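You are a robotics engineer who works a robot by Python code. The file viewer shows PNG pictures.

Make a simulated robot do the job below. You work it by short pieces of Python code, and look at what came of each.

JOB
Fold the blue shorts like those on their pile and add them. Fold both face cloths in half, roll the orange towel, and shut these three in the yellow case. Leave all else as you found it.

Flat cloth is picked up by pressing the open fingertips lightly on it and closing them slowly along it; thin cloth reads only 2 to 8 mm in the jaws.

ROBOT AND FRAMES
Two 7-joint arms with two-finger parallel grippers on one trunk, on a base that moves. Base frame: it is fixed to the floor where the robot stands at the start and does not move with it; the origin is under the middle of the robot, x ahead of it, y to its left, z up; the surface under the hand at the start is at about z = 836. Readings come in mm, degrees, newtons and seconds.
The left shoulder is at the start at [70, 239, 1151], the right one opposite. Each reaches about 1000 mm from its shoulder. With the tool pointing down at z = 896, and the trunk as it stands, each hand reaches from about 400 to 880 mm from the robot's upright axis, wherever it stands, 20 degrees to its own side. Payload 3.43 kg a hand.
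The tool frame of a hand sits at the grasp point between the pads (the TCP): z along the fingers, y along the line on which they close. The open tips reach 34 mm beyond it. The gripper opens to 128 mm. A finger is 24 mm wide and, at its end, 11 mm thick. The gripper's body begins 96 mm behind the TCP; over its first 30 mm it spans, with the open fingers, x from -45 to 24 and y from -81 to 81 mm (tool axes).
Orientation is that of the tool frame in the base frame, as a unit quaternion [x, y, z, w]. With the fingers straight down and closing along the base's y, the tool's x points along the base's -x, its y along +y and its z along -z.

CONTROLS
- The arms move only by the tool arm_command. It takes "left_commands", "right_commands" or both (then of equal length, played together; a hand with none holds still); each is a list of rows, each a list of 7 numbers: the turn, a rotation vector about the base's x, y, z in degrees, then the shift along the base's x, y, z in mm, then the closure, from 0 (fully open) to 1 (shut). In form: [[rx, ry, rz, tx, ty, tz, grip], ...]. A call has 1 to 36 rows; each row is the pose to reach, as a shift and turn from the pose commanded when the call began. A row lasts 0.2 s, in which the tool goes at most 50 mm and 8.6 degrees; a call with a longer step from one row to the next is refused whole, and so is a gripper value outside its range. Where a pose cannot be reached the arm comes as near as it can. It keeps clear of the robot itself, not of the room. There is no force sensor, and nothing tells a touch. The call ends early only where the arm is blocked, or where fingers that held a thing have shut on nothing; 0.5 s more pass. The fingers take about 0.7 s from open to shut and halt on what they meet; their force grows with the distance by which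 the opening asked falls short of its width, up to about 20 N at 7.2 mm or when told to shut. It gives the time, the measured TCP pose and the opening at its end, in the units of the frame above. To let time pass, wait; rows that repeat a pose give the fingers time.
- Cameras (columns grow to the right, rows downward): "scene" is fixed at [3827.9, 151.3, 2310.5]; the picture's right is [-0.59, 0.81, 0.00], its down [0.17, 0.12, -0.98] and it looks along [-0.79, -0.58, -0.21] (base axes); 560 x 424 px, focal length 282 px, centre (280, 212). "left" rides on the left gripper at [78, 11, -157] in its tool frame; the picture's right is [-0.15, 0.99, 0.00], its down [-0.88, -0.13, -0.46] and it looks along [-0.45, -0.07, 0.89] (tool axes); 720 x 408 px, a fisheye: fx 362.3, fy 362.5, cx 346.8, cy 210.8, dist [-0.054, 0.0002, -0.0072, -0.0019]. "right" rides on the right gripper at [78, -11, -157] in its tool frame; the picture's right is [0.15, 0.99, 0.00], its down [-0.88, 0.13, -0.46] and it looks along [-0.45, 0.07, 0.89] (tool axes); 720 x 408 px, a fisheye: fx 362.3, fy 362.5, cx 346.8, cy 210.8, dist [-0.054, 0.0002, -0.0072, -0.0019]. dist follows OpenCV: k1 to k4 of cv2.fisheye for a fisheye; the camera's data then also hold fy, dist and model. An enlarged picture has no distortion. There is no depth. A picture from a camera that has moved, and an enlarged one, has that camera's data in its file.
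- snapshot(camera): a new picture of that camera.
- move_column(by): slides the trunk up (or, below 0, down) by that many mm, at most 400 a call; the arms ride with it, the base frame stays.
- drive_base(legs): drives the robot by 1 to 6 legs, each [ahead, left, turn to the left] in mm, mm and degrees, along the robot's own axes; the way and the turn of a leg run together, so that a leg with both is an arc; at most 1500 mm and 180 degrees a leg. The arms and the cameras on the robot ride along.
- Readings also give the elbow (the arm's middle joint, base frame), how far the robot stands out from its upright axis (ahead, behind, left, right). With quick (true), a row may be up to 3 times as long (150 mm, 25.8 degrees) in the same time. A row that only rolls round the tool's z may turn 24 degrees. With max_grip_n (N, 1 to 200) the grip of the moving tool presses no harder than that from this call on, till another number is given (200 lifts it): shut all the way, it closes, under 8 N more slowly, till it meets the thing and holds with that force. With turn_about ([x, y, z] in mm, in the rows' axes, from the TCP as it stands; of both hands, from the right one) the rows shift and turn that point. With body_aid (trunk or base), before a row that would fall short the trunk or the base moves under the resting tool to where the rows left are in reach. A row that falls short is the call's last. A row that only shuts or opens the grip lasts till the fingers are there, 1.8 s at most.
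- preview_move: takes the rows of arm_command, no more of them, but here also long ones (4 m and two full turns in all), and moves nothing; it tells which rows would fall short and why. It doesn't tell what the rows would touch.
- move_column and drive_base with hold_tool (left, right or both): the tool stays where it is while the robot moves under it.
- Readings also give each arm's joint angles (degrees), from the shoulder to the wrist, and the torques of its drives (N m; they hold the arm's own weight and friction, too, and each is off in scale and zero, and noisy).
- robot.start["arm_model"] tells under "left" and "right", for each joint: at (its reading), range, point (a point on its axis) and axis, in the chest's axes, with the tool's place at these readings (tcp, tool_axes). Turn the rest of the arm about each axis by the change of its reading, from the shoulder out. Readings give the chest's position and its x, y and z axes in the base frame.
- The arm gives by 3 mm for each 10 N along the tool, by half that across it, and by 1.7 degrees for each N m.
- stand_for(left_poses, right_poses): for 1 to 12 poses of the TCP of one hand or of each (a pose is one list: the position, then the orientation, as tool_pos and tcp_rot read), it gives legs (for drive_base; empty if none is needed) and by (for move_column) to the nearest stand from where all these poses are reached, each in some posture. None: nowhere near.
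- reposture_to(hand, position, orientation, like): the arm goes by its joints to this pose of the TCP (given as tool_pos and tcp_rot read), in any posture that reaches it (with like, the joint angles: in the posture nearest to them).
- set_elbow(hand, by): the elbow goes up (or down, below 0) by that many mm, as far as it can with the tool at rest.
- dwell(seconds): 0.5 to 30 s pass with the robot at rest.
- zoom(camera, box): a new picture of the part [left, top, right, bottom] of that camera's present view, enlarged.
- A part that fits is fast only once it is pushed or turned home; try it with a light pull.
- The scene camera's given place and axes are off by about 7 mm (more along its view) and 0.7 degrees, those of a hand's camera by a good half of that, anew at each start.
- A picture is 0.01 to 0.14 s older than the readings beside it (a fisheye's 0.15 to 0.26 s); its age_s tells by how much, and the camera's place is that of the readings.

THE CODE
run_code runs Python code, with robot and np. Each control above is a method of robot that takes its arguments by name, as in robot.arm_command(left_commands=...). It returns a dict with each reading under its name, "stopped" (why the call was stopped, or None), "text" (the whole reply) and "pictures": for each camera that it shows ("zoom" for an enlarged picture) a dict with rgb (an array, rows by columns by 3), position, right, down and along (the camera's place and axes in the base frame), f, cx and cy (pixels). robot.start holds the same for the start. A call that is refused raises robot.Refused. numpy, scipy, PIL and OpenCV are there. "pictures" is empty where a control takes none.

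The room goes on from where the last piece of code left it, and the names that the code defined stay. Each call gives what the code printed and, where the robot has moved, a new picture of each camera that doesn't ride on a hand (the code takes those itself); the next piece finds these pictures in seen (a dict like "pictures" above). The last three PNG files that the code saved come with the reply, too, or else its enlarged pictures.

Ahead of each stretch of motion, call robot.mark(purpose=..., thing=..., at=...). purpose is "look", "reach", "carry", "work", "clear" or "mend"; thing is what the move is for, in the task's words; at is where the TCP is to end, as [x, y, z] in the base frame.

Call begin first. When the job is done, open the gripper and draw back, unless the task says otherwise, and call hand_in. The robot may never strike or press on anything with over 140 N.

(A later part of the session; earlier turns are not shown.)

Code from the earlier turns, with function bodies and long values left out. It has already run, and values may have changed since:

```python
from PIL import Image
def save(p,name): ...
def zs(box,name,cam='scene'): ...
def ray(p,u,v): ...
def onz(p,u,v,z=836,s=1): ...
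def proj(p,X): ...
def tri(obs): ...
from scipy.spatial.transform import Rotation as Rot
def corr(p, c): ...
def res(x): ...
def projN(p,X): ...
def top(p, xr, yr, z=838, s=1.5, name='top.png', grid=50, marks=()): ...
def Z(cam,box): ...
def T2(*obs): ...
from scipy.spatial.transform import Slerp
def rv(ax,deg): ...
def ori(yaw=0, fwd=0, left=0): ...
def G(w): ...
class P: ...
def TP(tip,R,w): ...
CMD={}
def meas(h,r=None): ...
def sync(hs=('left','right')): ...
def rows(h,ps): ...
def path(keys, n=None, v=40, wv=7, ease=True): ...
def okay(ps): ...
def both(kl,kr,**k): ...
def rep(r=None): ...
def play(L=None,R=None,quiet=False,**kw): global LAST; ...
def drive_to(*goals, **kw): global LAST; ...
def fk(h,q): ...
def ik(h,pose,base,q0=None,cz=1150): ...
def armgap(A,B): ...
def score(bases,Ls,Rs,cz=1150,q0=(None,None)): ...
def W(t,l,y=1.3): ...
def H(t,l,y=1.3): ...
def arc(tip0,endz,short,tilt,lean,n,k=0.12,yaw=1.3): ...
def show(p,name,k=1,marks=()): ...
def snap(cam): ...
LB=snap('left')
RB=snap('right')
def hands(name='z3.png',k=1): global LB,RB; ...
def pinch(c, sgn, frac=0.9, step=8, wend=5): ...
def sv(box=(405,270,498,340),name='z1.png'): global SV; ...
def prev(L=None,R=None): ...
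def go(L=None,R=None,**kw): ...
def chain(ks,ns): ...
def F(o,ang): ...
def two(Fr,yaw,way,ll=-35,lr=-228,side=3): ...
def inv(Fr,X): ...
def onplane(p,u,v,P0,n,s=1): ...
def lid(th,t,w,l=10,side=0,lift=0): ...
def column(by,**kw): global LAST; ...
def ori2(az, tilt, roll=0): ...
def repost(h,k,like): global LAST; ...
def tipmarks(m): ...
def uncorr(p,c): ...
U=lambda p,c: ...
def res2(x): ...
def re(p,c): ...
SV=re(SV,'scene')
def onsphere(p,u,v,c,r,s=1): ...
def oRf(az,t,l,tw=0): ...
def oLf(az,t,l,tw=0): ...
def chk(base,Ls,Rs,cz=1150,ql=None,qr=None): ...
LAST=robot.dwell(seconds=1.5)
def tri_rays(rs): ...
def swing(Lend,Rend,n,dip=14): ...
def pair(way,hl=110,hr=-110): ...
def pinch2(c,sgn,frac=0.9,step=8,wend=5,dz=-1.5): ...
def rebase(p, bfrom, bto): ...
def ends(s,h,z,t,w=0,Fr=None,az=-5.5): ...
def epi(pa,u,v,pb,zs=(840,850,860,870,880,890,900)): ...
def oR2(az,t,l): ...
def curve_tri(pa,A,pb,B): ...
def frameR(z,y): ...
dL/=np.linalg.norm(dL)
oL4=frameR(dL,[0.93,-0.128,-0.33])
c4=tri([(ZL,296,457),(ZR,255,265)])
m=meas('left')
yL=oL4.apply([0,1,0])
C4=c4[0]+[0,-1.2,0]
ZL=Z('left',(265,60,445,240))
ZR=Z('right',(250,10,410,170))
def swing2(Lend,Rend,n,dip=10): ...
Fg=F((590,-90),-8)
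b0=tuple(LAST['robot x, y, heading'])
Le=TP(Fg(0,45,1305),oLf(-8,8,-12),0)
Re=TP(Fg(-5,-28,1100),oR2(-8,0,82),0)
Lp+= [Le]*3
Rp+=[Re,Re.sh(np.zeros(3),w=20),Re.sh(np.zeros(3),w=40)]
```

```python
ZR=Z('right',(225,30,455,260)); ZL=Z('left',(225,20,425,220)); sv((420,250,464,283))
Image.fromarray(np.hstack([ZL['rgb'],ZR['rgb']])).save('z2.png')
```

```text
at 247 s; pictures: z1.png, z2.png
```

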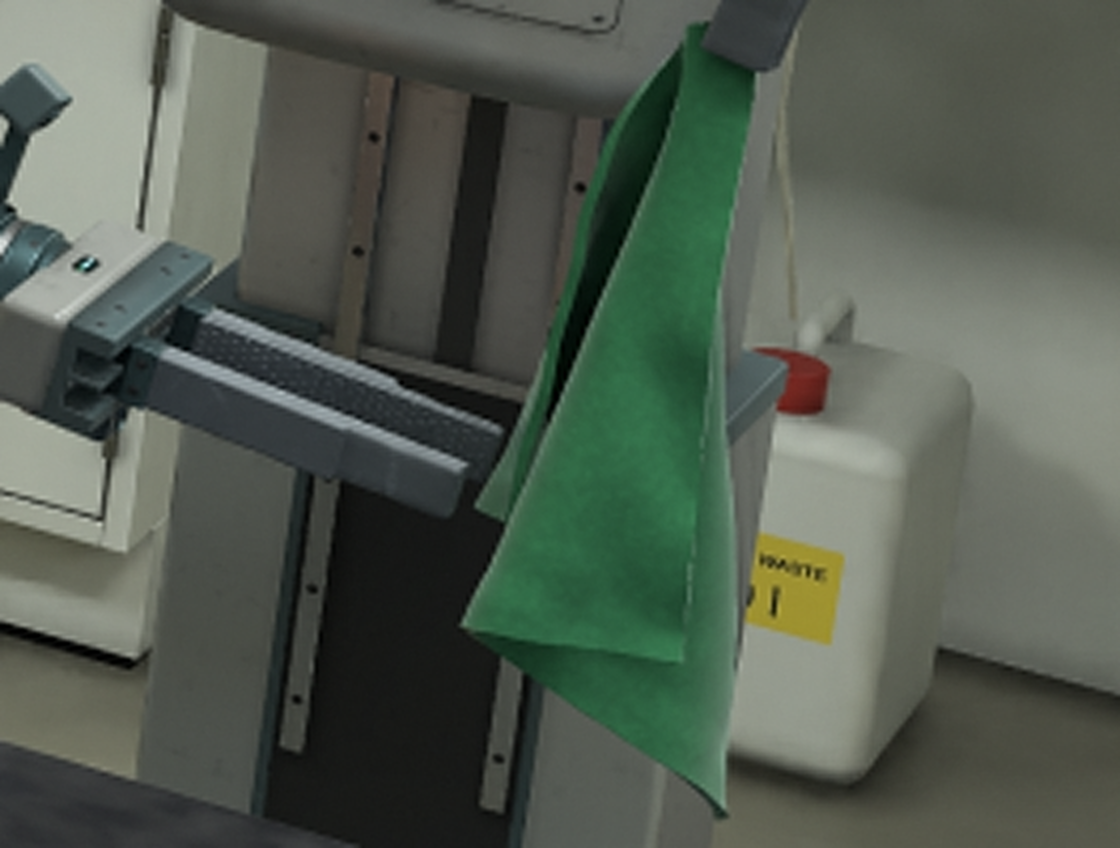

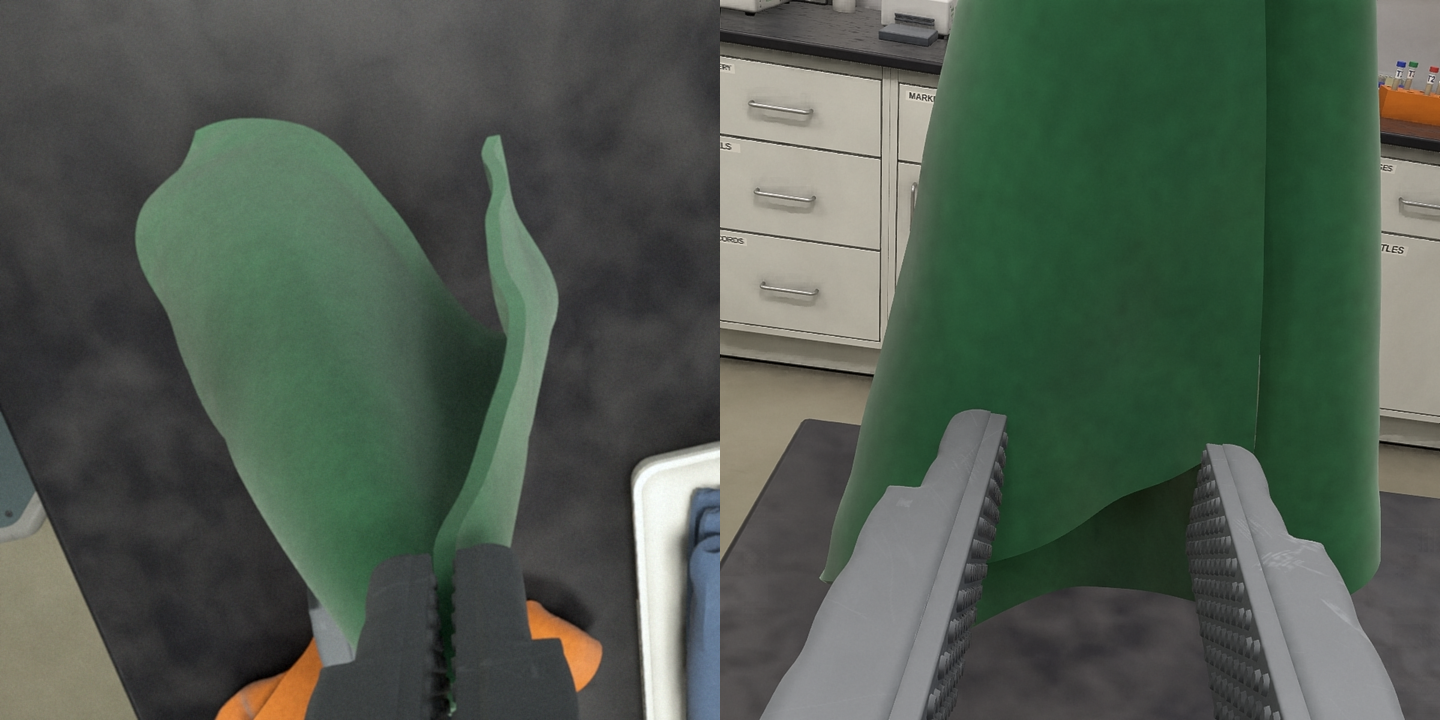

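```python
c3=tri([(ZL,492,137),(SV,682/2,660/2)]); print(c3)
print('fold bottom',tri([(ZR,640,590),(SV,462/2,627/2)]))
m=CMD['left']; rel=c3[0]-m.tip(); print(rel)
for a in (150,165,180):
    print(a, Rot.from_euler('z',-a,degrees=True).apply(rel).round())
b0=tuple(LAST['robot x, y, heading'])
Lrot=TP(m.tip(),m.R*Rot.from_euler('z',165,degrees=True),0)
chk(b0,[Lrot],[TP((590,-200,1095),oR2(-8,0,82),40)],cz=1331,ql=[101,50,-64,115,109,-104,145])
print(LAST["left joints allow a turn about the tool's z of"])
```

```text
(array([ 658.4,  -28. , 1070. ]), [1.5, 1.5])
fold bottom (array([ 657.1, -104.3, 1064.6]), [3.5, 3.5])
[  62.14   17.44 -235.  ]
150 [ -45.  -46. -235.]
165 [ -56.  -33. -235.]
180 [ -62.  -17. -235.]
L 0 [113, 53, -81, 115, 113, -94, 171] R 0 [50, 38, -67, 109, -57, 31, -64] gap 479
[150.0, -200.0]
at 247 s; pictures: none, as the robot has not moved
```

```python
robot.mark(purpose='mend',thing='green face cloth',at=[535,-180,1085])
m=CMD['left']; n=13
ts=[(1-np.cos(np.pi*i/n))/2 for i in range(1,n+1)]
Lp=[TP(m.tip(),m.R*Rot.from_euler('z',-176*t,degrees=True),0) for t in ts]
Rend=TP((528,-140,1080),oR2(-6,0,82),36)
Rp=path([CMD['right'],TP((560,-160,1092),oR2(-7,0,82),38),Rend],n=8); Rp+=[Rp[-1]]*(n-8)
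go(Lp,Rp)
hands(); sv((420,250,464,283))
```

```text
t 251.5 stopped None base [49.7, -195.1, -8.2]
  left tip [ 596.   -44.2 1305. ] err [-0.3  1.4 -0. ] 0.3 w 3.2 q [115, 53, -83, 115, 113, -93, 152] elb [453.0, 317.1, 1454.0]
  right tip [ 528.1 -138.7 1080. ] err [ 0.   1.3 -0.1] 0.3 w 36.8 q [52, 36, -77, 117, -68, 20, -54] elb [343.0, -707.0, 1113.0]
at 252 s; pictures: scene, z3.png, z1.png
```

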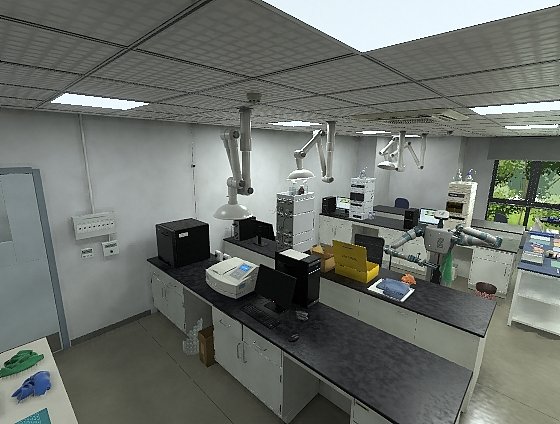

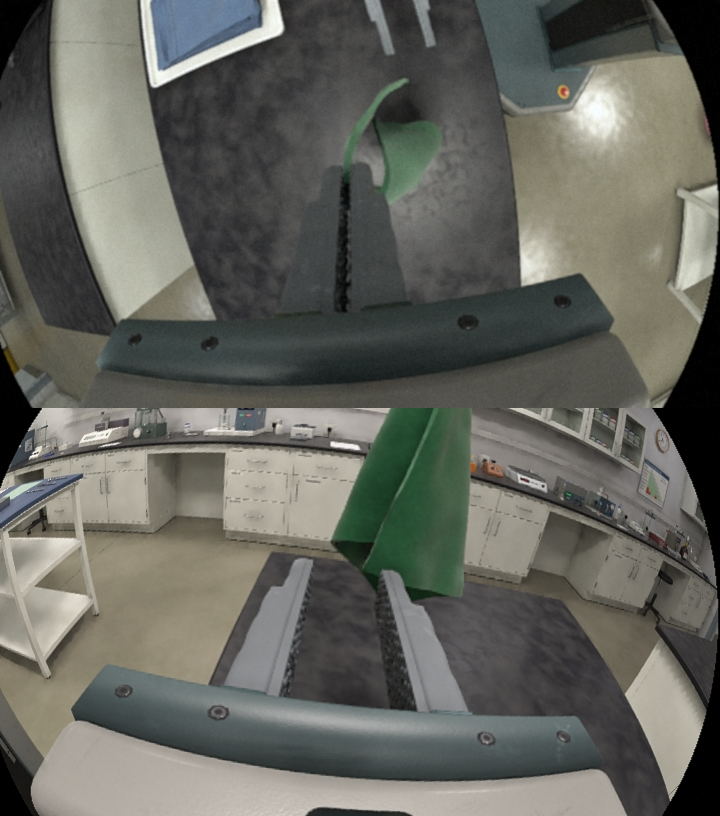

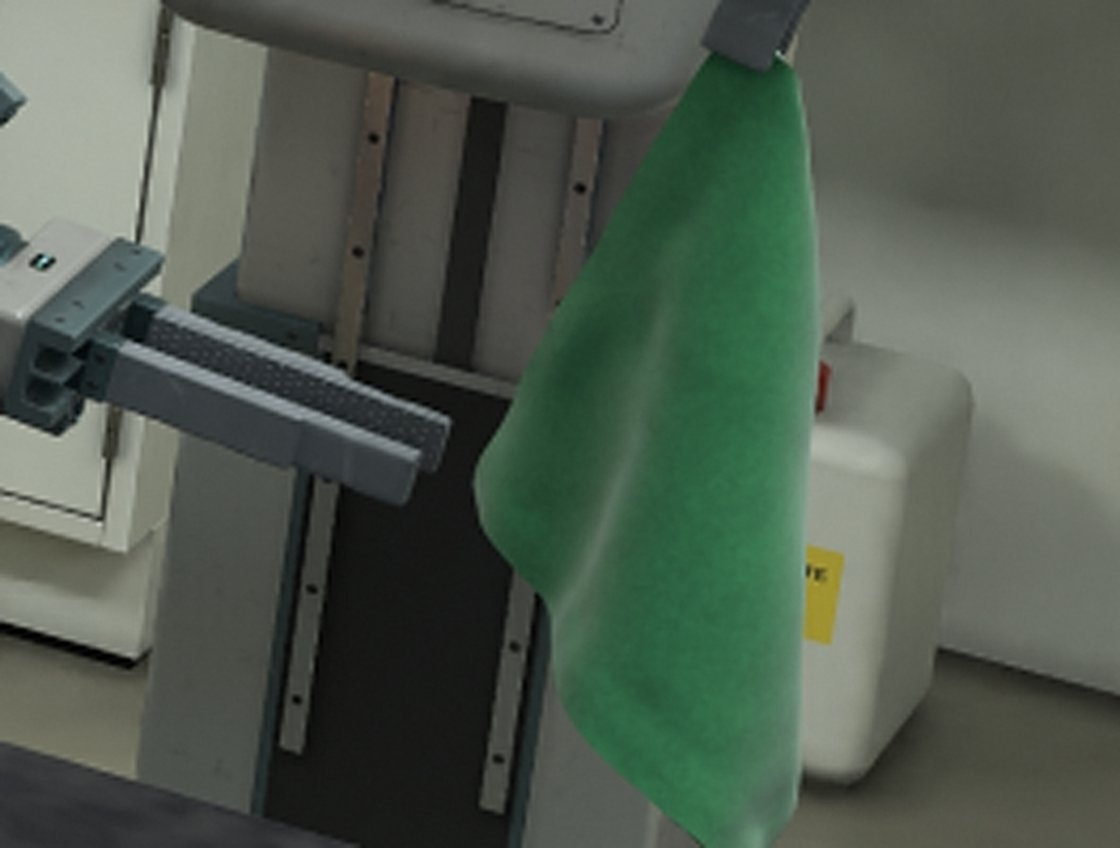

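```python
ZR=Z('right',(290,30,490,230)); ZL=Z('left',(310,40,470,200)); sv((420,250,464,283))
Image.fromarray(np.hstack([ZL['rgb'],ZR['rgb']])).save('z2.png')
```

```text
at 255 s; pictures: z1.png, z2.png
```

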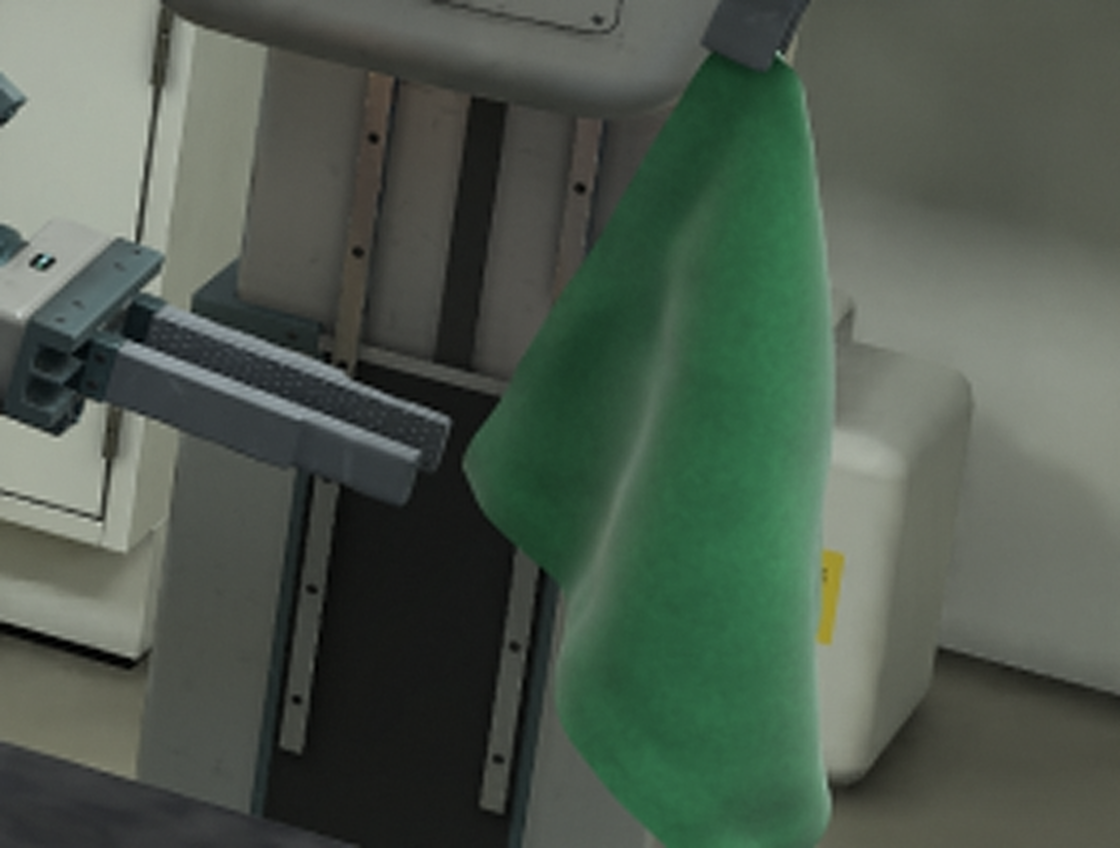

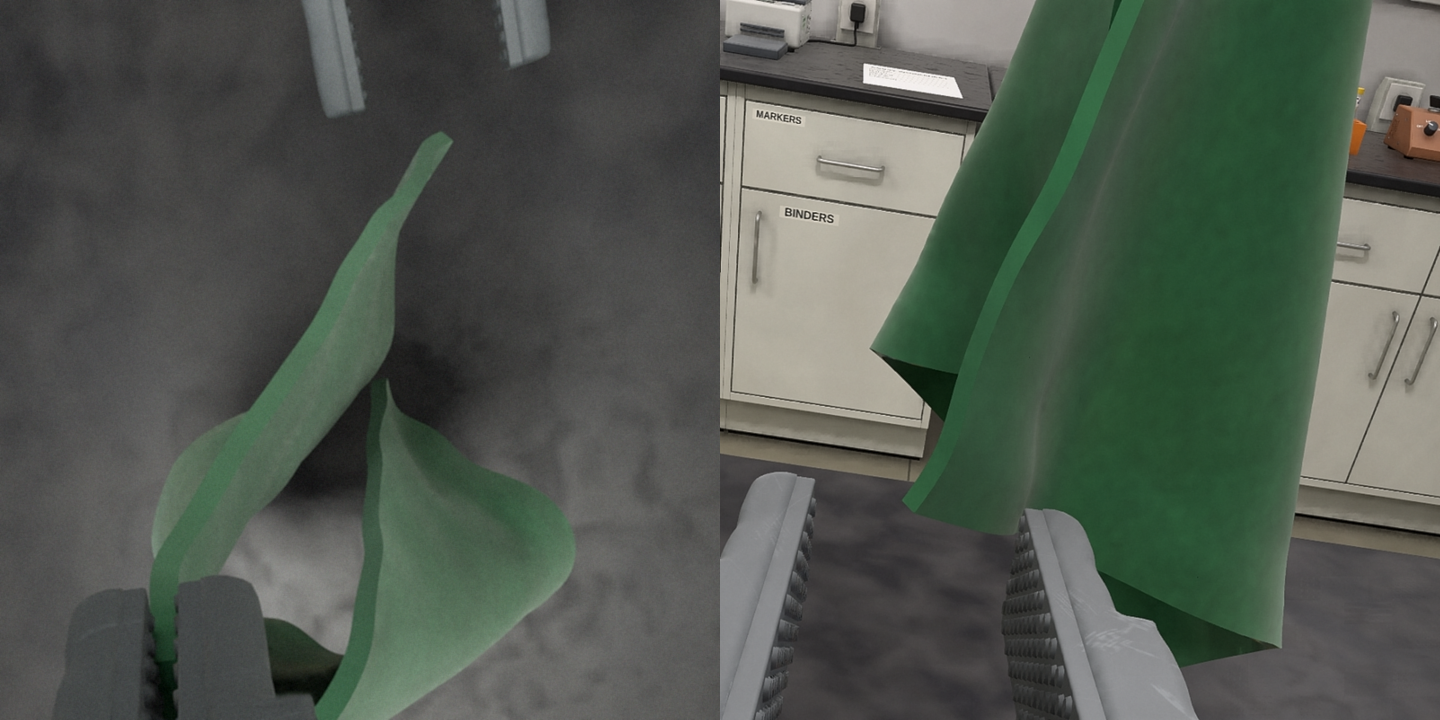

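```python
print(tri([(ZL,447,135),(ZR,190,507)]))
curve_tri(ZR,[(225,430),(255,350),(295,260)],ZL,[(440,135),(415,165),(385,210),(340,280),(300,350),(250,420)]);
def greenpts(p):
    a=p['rgb'].astype(int); return (a[...,1]>a[...,0]+18)&(a[...,1]>a[...,2]+10)
import time
for i in range(6):
    z=Z('left',(310,40,470,200)); g=greenpts(z); v,u=np.nonzero(g); k=v.argmin(); print(i,u[v<v.min()+4].mean().round(),v.min()); time.sleep(0.17)
ZR=Z('right',(290,30,490,230)); ZL=Z('left',(310,40,470,200))
Image.fromarray(np.hstack([ZL['rgb'],ZR['rgb']])).save('z2.png')
```

```text
(array([ 528.9, -125.9, 1084.4]), [0.0, 0.0])
(225, 430) (array([ 533.6, -123.3, 1099.7]), [0.0, 0.0])
(255, 350) (array([ 537.2, -119.7, 1114.3]), [0.0, 0.0])
(295, 260) (array([ 542.6, -114.7, 1129.8]), [0.0, 0.0])
0 456.0 158
1 478.0 186
2 460.0 178
3 429.0 161
4 420.0 162
5 427.0 170
at 259 s; pictures: z2.png
```

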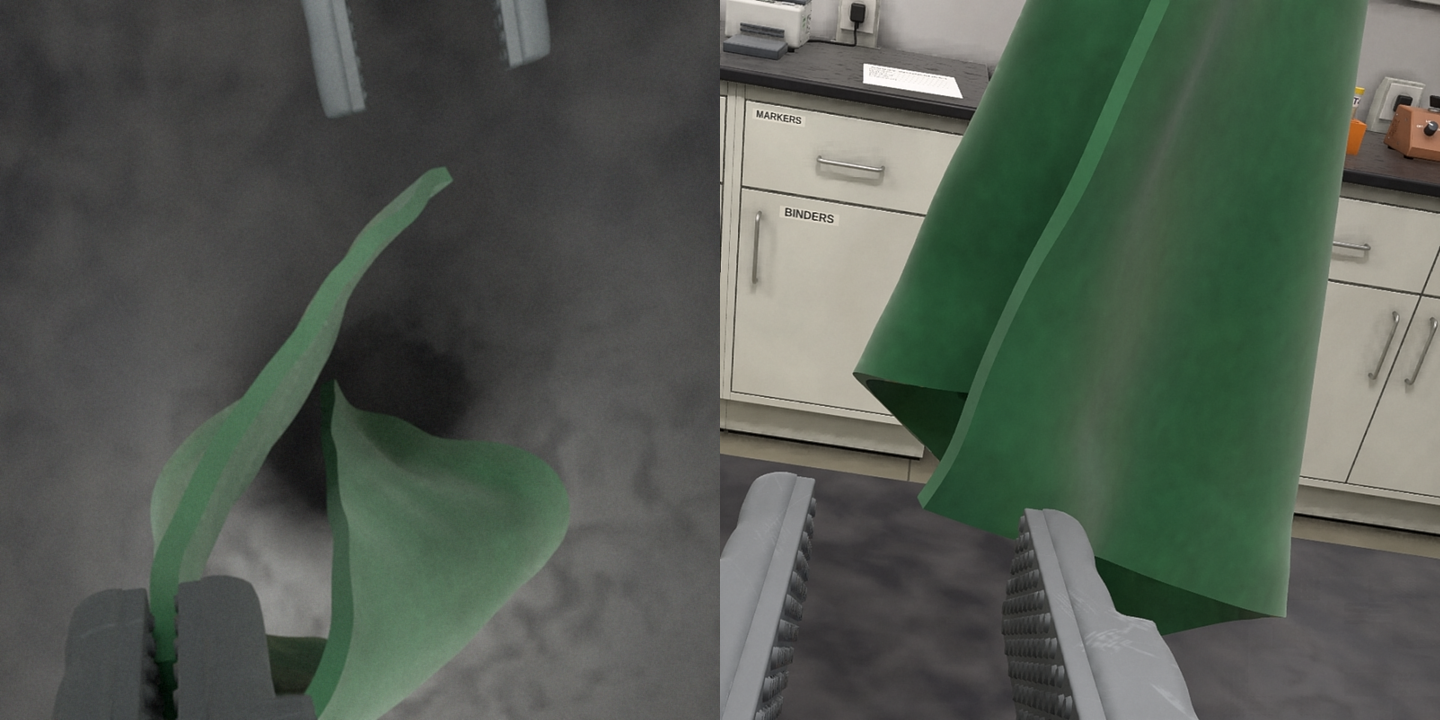

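```python
dR=np.array([np.cos(np.radians(60)),np.sin(np.radians(60)),0.14]); dR/=np.linalg.norm(dR)
yR=np.array([np.cos(np.radians(-30)),np.sin(np.radians(-30)),-0.1])
oR3=frameR(dR,yR); print(oR3.as_matrix().round(2), CMD['right'].R.as_matrix().round(2))
C3=np.array([528,-118,1083.])
pre=TP(C3-dR*16+[0,0,3],oR3,36)
b0=tuple(LAST['robot x, y, heading']); chk(b0,[CMD['left']],[pre],cz=1331)
go(None,path([CMD['right'],pre],wv=6))
for i in range(5):
    z=Z('left',(310,40,470,200)); g=greenpts(z); v,u=np.nonzero(g); print(i,u[v<v.min()+4].mean().round(),v.min()); time.sleep(0.17)
ZR=Z('right',(250,60,450,260)); ZL=Z('left',(310,40,470,200))
Image.fromarray(np.hstack([ZL['rgb'],ZR['rgb']])).save('z2.png')
```

```text
[[ 0.02  0.87  0.5 ]
 [-0.17 -0.49  0.86]
 [ 0.99 -0.1   0.14]] [[ 0.01  0.99  0.1 ]
 [ 0.14 -0.1   0.98]
 [ 0.99 -0.   -0.14]]
L 0 [114, 53, -83, 115, 113, -93, 152] R 0 [40, 34, -85, 125, -61, -20, -71] gap 479
t 262.7 stopped None base [49.7, -195.2, -8.2]
  left tip [ 595.9  -44.3 1304.8] err [-0.4  1.3 -0.2] 0.4 w 3.2 q [115, 53, -83, 115, 113, -93, 152] elb [453.0, 317.0, 1455.0]
  right tip [ 519.6 -130.2 1083.4] err [-0.4  1.5 -0.4] 0.2 w 36.8 q [52, 34, -99, 125, -69, -30, -60] elb [343.0, -694.0, 1099.0]
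0 468.0 153
1 450.0 146
2 444.0 150
3 447.0 159
4 446.0 167
at 264 s; pictures: scene, z2.png
```

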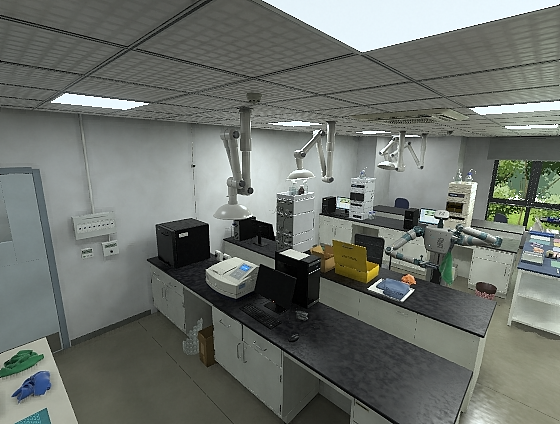

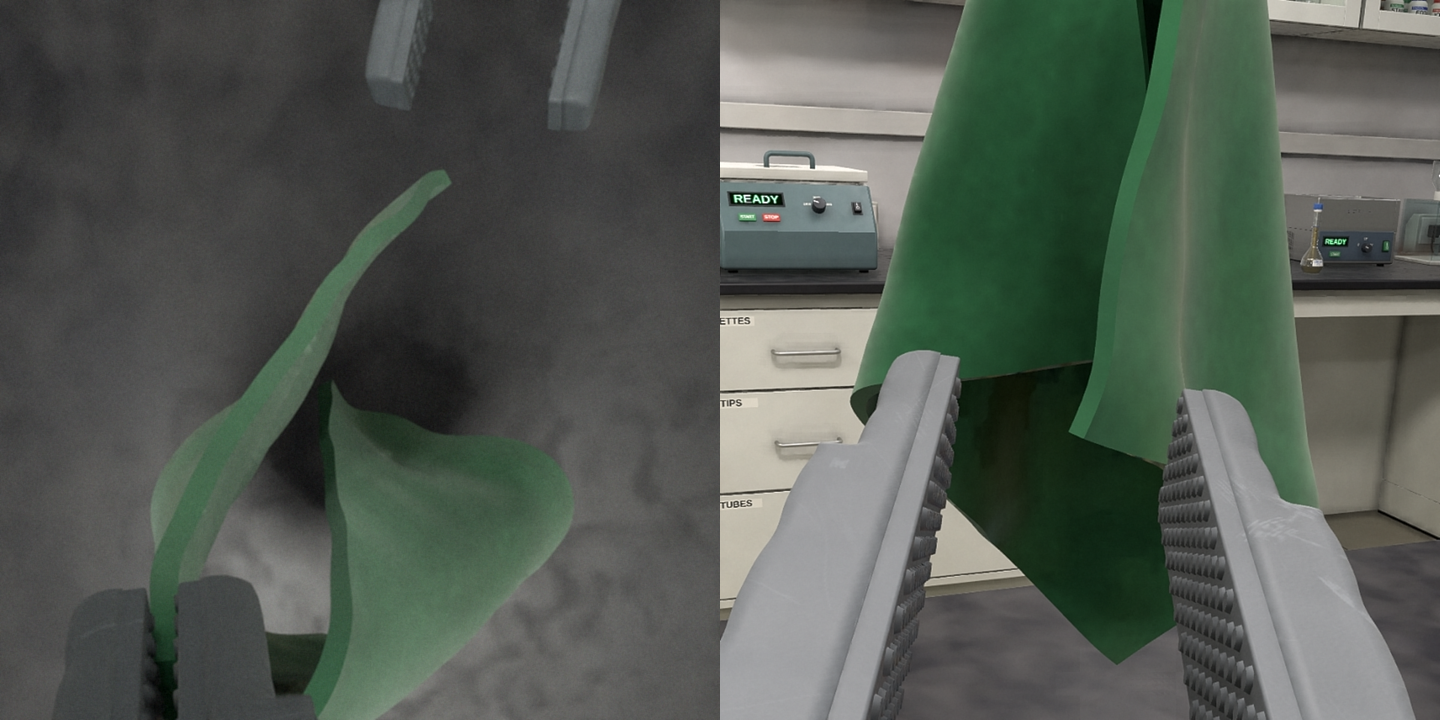

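```python
c=tri([(ZL,446,176),(ZR,356,434)]); m=meas('right'); loc=m.R.inv().apply(c[0]-m.tip()); print(c,loc.round(1))
yv=oR3.apply([0,1,0]); xv=oR3.apply([1,0,0])
base=CMD['right'].tip()+xv*(loc[0]+2)+yv*(loc[1]+3)
d0=loc[2]-3
Rp=[TP(base+dR*(d0*0.7),oR3,36),TP(base+dR*(d0+10),oR3,36),TP(base+dR*(d0+22)+yv*2,oR3,34),TP(base+dR*(d0+28)+yv*3,oR3,24),TP(base+dR*(d0+28)+yv*3,oR3,10),TP(base+dR*(d0+28)+yv*3,oR3,0),TP(base+dR*(d0+28)+yv*3,oR3,0)]
go(None,Rp)
ZR=Z('right',(250,60,450,260)); ZL=Z('left',(310,40,470,200))
Image.fromarray(np.hstack([ZL['rgb'],ZR['rgb']])).save('z2.png')
print(np.linalg.norm(CMD['left'].tip()-CMD['right'].tip()))
```

```text
(array([ 531.7, -115.9, 1081.4]), [0.4, 0.4]) [-4.2  3.8 18. ]
t 271.8 stopped None base [49.7, -195.1, -8.2]
  left tip [ 595.8  -44.1 1304.9] err [-0.5  1.5 -0.1] 0.4 w 3.2 q [115, 53, -83, 115, 113, -93, 152] elb [453.0, 317.0, 1455.0]
  right tip [ 549.6  -97.6 1086.7] err [-0.2  1.6  0.1] 0.2 w 3.8 q [54, 29, -98, 120, -65, -30, -60] elb [370.0, -662.0, 1098.0]
229.6346363123949
at 272 s; pictures: scene, z2.png
```

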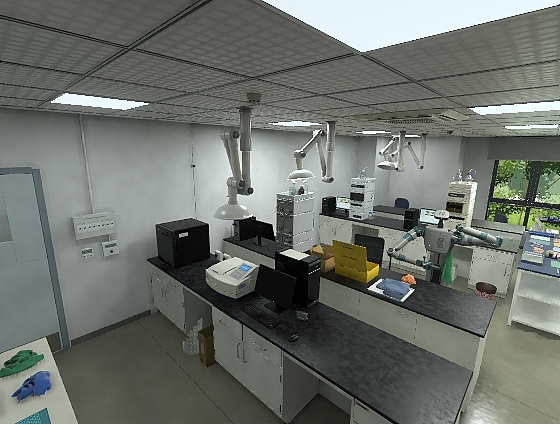

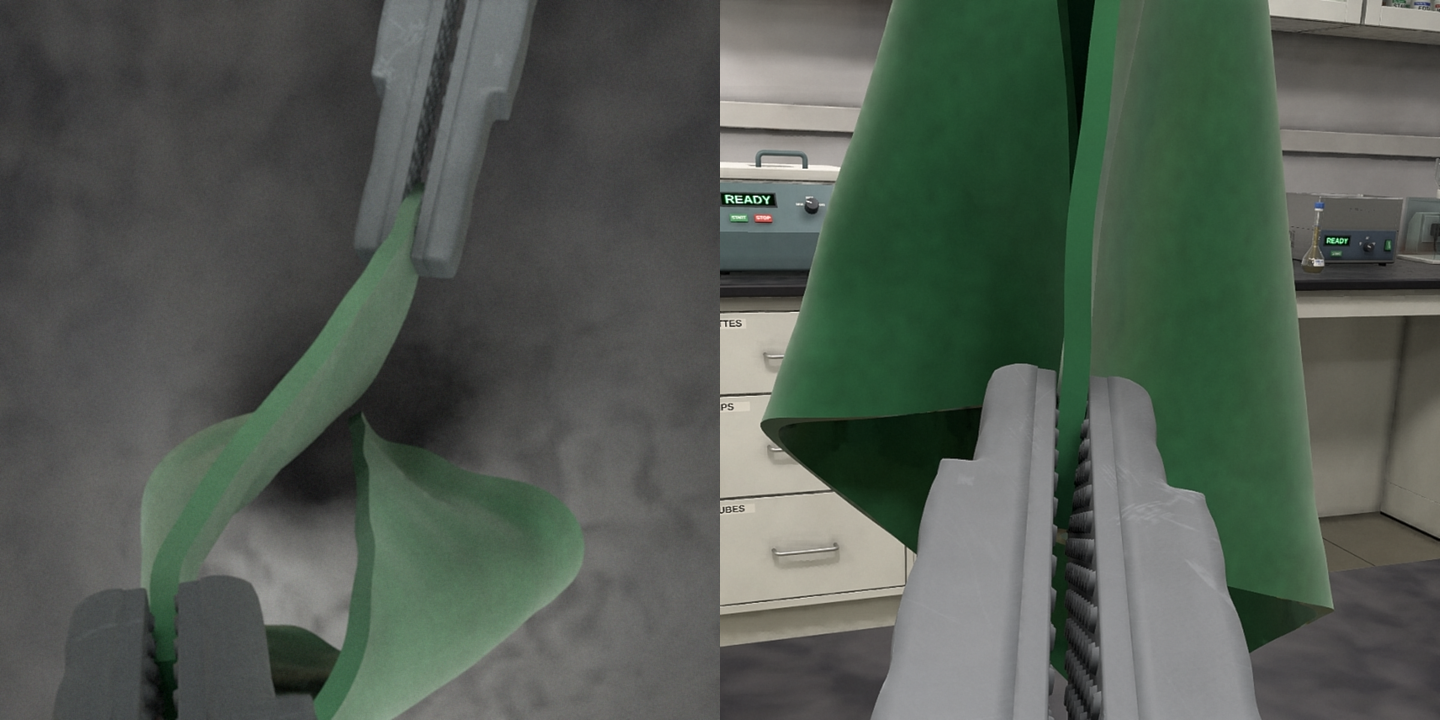

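```python
def oL2(az,t,l): return oLf(az,t,l)*Rot.from_euler('z',180,degrees=True)
Ff=F((560,-60),-7)
Le=TP(Ff(0,112,1250),oL2(-7,10,-30),0); Re=TP(Ff(0,-112,1250),oR2(-7,10,30),0)
b0=tuple(LAST['robot x, y, heading'])
Ls=[TP(Ff(s,112,z),oL2(-7,t,-30),0) for s,z,t in [(0,1095,10),(160,975,25),(90,860,10)]]
Rs=[TP(Ff(s,-112,z),oR2(-7,t,30),0) for s,z,t in [(0,1095,10),(160,975,25),(90,860,10)]]
chk(b0,Ls,Rs,cz=1176,ql=[86,70,-60,104,114,-90,127],qr=[119,16,-103,104,-69,49,-9])
robot.mark(purpose='work',thing='green face cloth',at=[570,66,1124])
Lp,Rp=swing2(Le,Re,13)
go(Lp,Rp)
column(-155)
hands(); sv((405,250,475,303))
```

```text
L 0 [86, 76, -59, 120, 117, -85, 136] R 0 [123, 22, -104, 119, -74, 45, 2] gap 439
L 0 [72, 68, -66, 107, 97, -63, 119] R 0 [109, 19, -114, 106, -103, 37, 0] gap 439
L 0 [64, 69, -71, 107, 100, -63, 120] R 0 [99, 18, -116, 107, -98, 35, 0] gap 439
t 275.5 stopped None base [49.7, -195.1, -8.2]
  left tip [ 573.5   52.7 1250. ] err [-0.   1.6 -0.1] 0.3 w 3.2 q [103, 78, -80, 120, 119, -80, 134] elb [329.0, 424.0, 1367.0]
  right tip [ 546.3 -169.  1250.1] err [-0.1  2.2  0.1] 0.2 w 3.8 q [153, 3, -141, 120, 8, 17, -70] elb [300.0, -476.0, 1704.0]
t 278.0 stopped None base [49.7, -195.1, -8.2]
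  left tip [ 573.6   52.7 1096.2] err [0. 0. 0.] 0.0 w 3.2 q [105, 78, -81, 120, 119, -80, 134] elb [329.0, 424.0, 1214.0]
  right tip [ 546.3 -168.5 1097. ] err [0. 0. 0.] 0.0 w 3.8 q [153, 3, -141, 119, 7, 17, -69] elb [300.0, -477.0, 1549.0]
chest [54.6, -192.6, 1177.8]
at 279 s; pictures: scene, z3.png, z1.png
```

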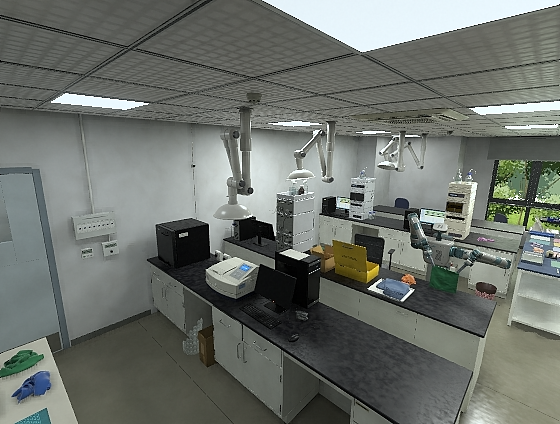

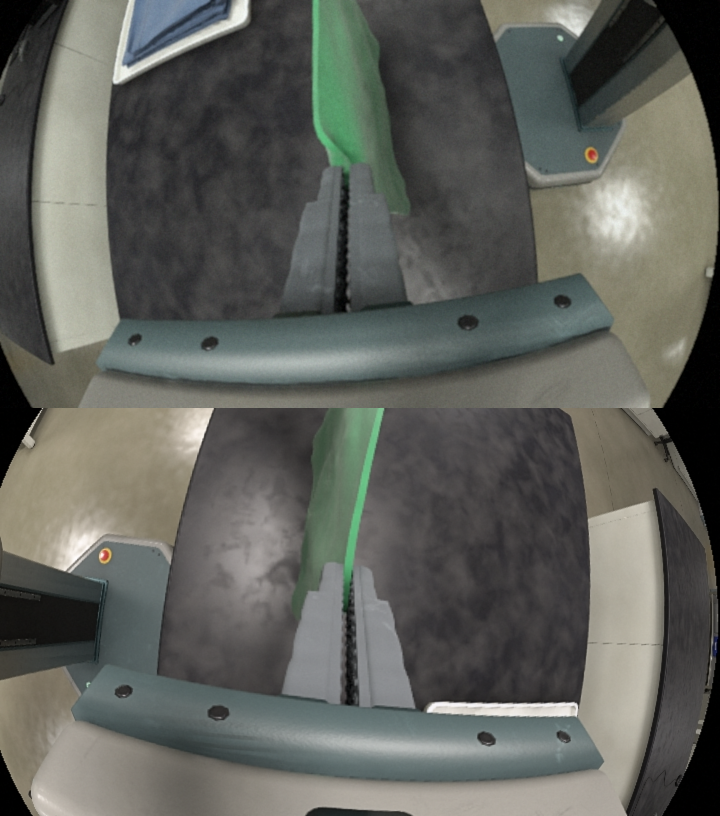

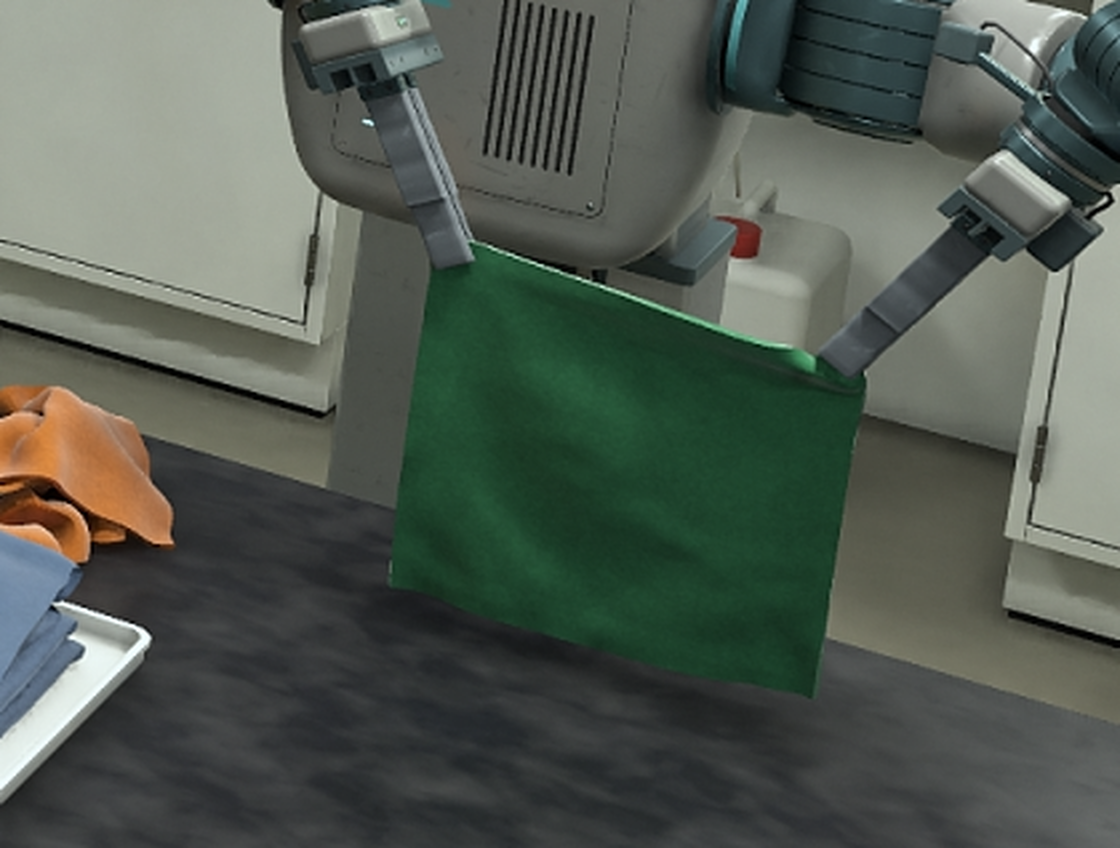

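```python
ZL=Z('left',(330,130,450,250)); ZR=Z('right',(240,130,360,250)); sv((425,270,465,300))
Image.fromarray(np.hstack([ZL['rgb'],ZR['rgb']])).save('z2.png')
def pair2(way,h=111,Fr=None,az=-7,side=30):
    Fr=Fr or Ff
    Lk=[CMD['left']]+[TP(Fr(w[0],h,w[1]),oL2(az,w[2],-side),w[3] if len(w)>3 else 0) for w in way]
    Rk=[CMD['right']]+[TP(Fr(w[0],-h,w[1]),oR2(az,w[2],side),w[3] if len(w)>3 else 0) for w in way]
    return Lk,Rk
```

```text
at 279 s; pictures: z1.png, z2.png
```

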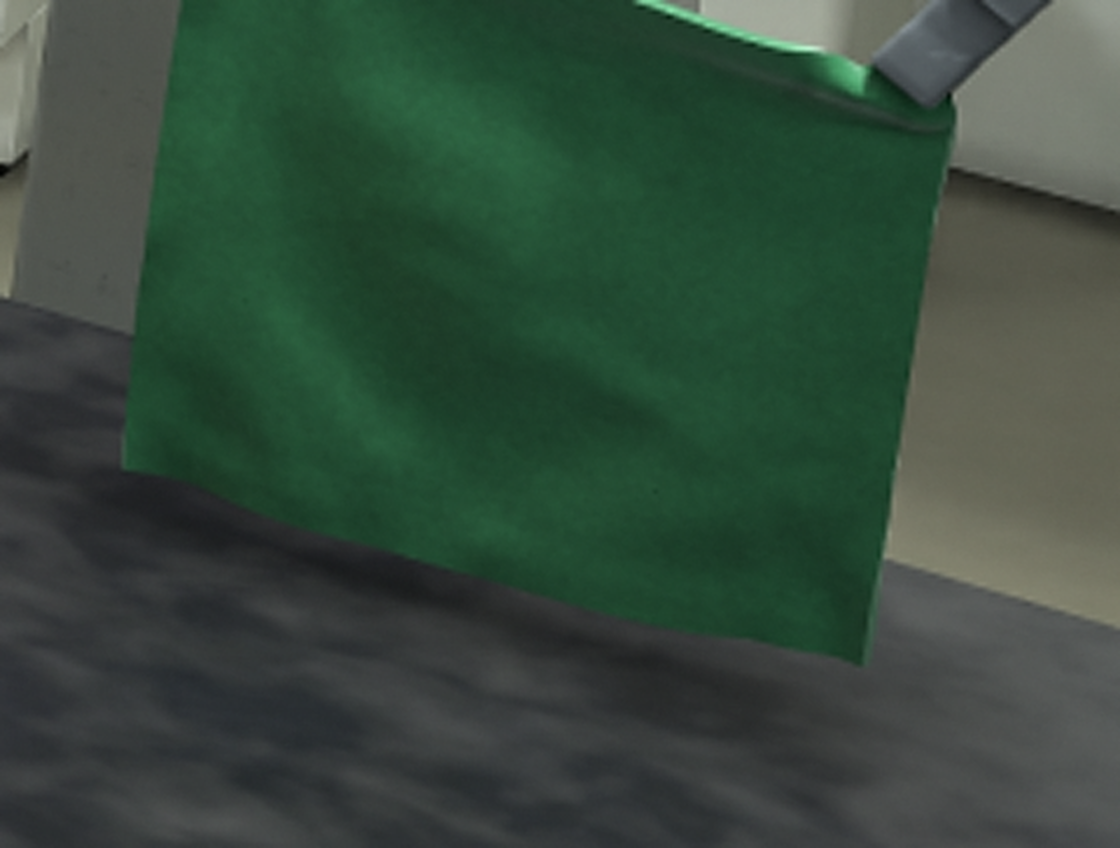

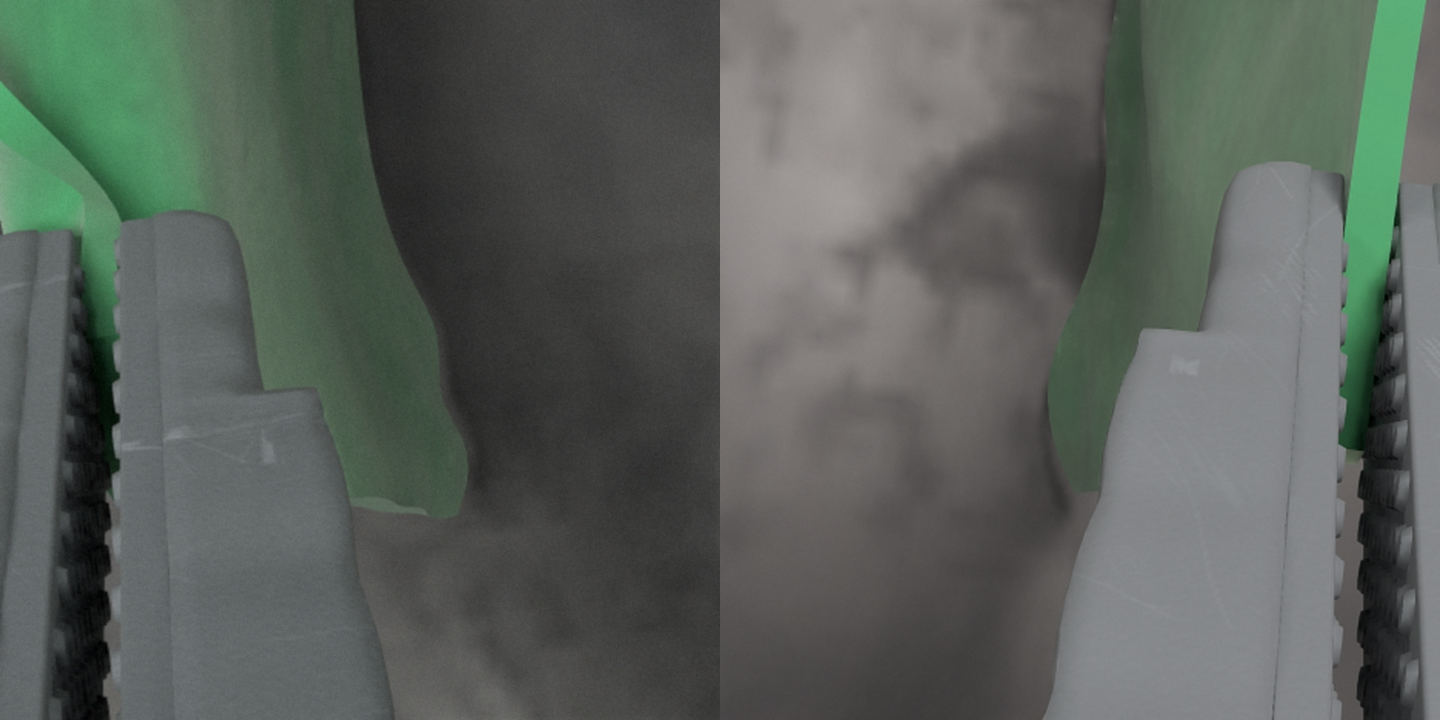

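```python
a=tri([(ZL,455,516),(SV,864/2,665/2)]); b=tri([(ZR,352,490),(SV,122/2,469/2)])
print(a,inv(Ff,a[0]),b,inv(Ff,b[0]))
Lk,Rk=pair2([(25,1082,12),(65,1062,15),(110,1032,18),(150,998,21),(175,972,23)])
Lp,Rp=both(Lk,Rk,v=24)
for p in Lp: print(inv(Ff,p.tip()))
print(prev(Lp,Rp))
```

```text
(array([563.3,  70.3, 862.2]), [0.8, 0.8]) [-12.6 129.7 862.2] (array([ 545.6, -182. ,  854.4]), [0.6, 0.6]) [   0.6 -122.8  854.4]
[  13.9  111.8 1088.1]
[  33.2  110.8 1077.8]
[  57.   110.9 1066.3]
[  82.1  111.  1051.6]
[ 106.8  111.  1034.4]
[ 129.5  111.  1016.4]
[149. 111. 999.]
[164.2 111.  983.8]
[175. 111. 972.]
True
at 279 s; pictures: scene
```

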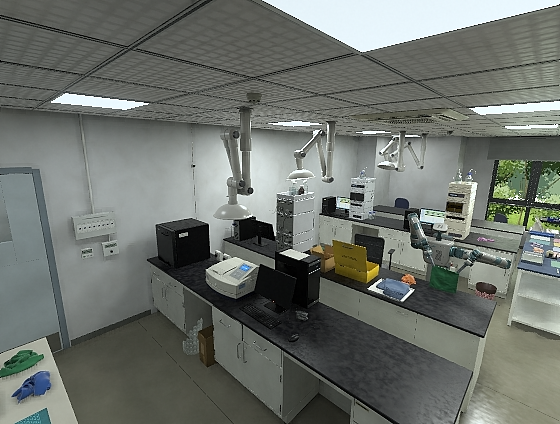

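```python
robot.mark(purpose='work',thing='green face cloth',at=[745,43,1000])
Lk,Rk=pair2([(28,1082,12),(70,1062,15),(118,1032,18),(162,998,21),(190,974,23)])
Lp,Rp=both(Lk,Rk,v=24)
go(Lp,Rp)
hands(); sv((415,262,475,307))
```

```text
t 281.4 stopped None base [49.7, -195.1, -8.2]
  left tip [760.9  27.2 972.3] err [-1.3  0.  -1.6] 0.5 w 3.2 q [90, 66, -88, 100, 104, -58, 117] elb [413.0, 375.0, 1179.0]
  right tip [ 734.8 -193.5  972.8] err [-0.1 -0.3 -1.2] 0.5 w 3.8 q [128, 1, -147, 99, -16, 6, -67] elb [437.0, -480.0, 1422.0]
at 281 s; pictures: scene, z3.png, z1.png
```

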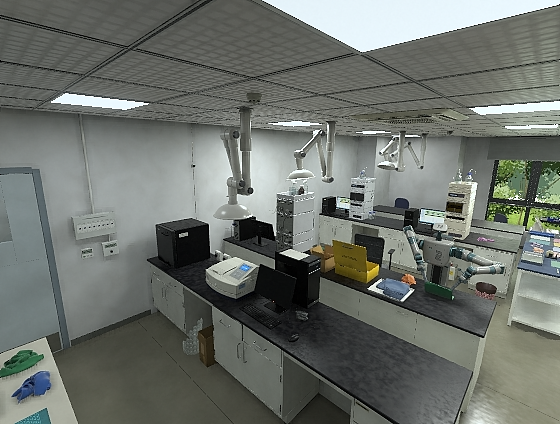

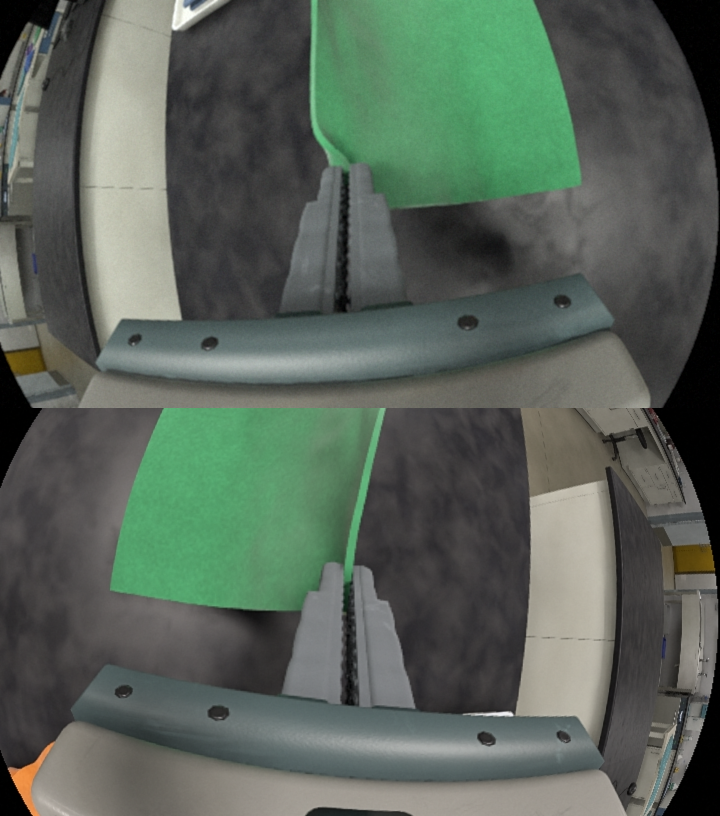

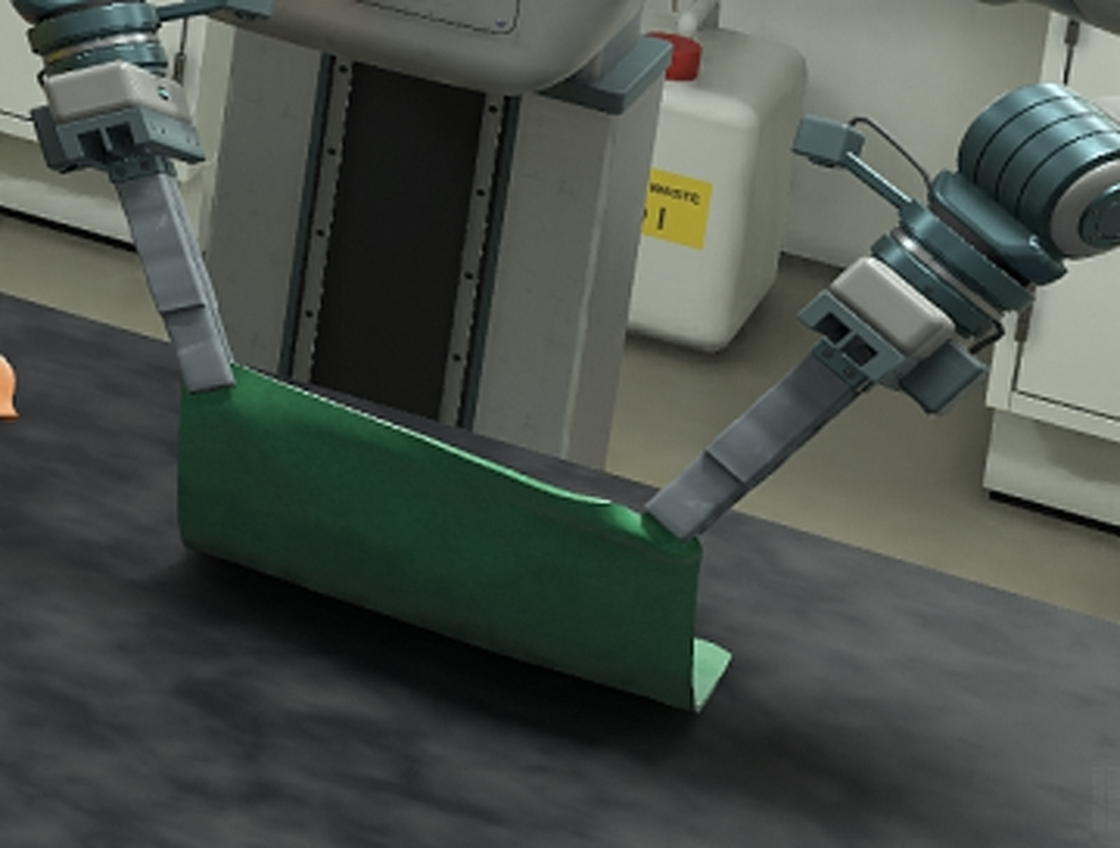

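```python
bl=inv(Ff,onz(LB,581,185,840)); br=inv(Ff,onz(RB,110,182,840)); print(bl,br)
print(inv(Ff,onz(LB,531,0,840)),inv(Ff,onz(RB,165,0,840)))
print(inv(Ff,onz(LB,450,203,840)),inv(Ff,onz(RB,230,200,840)))
ZL=Z('left',(280,90,420,230)); ZR=Z('right',(280,90,420,230))
Image.fromarray(np.hstack([ZL['rgb'],ZR['rgb']])).save('z2.png')
```

```text
[ 34.7 126.2 840. ] [  35.2 -127.3  840. ]
[ 32.9 -58.  840. ] [ 36.7  54.2 840. ]
[157.4 125.5 840. ] [ 146.9 -126.5  840. ]
at 281 s; pictures: z2.png
```

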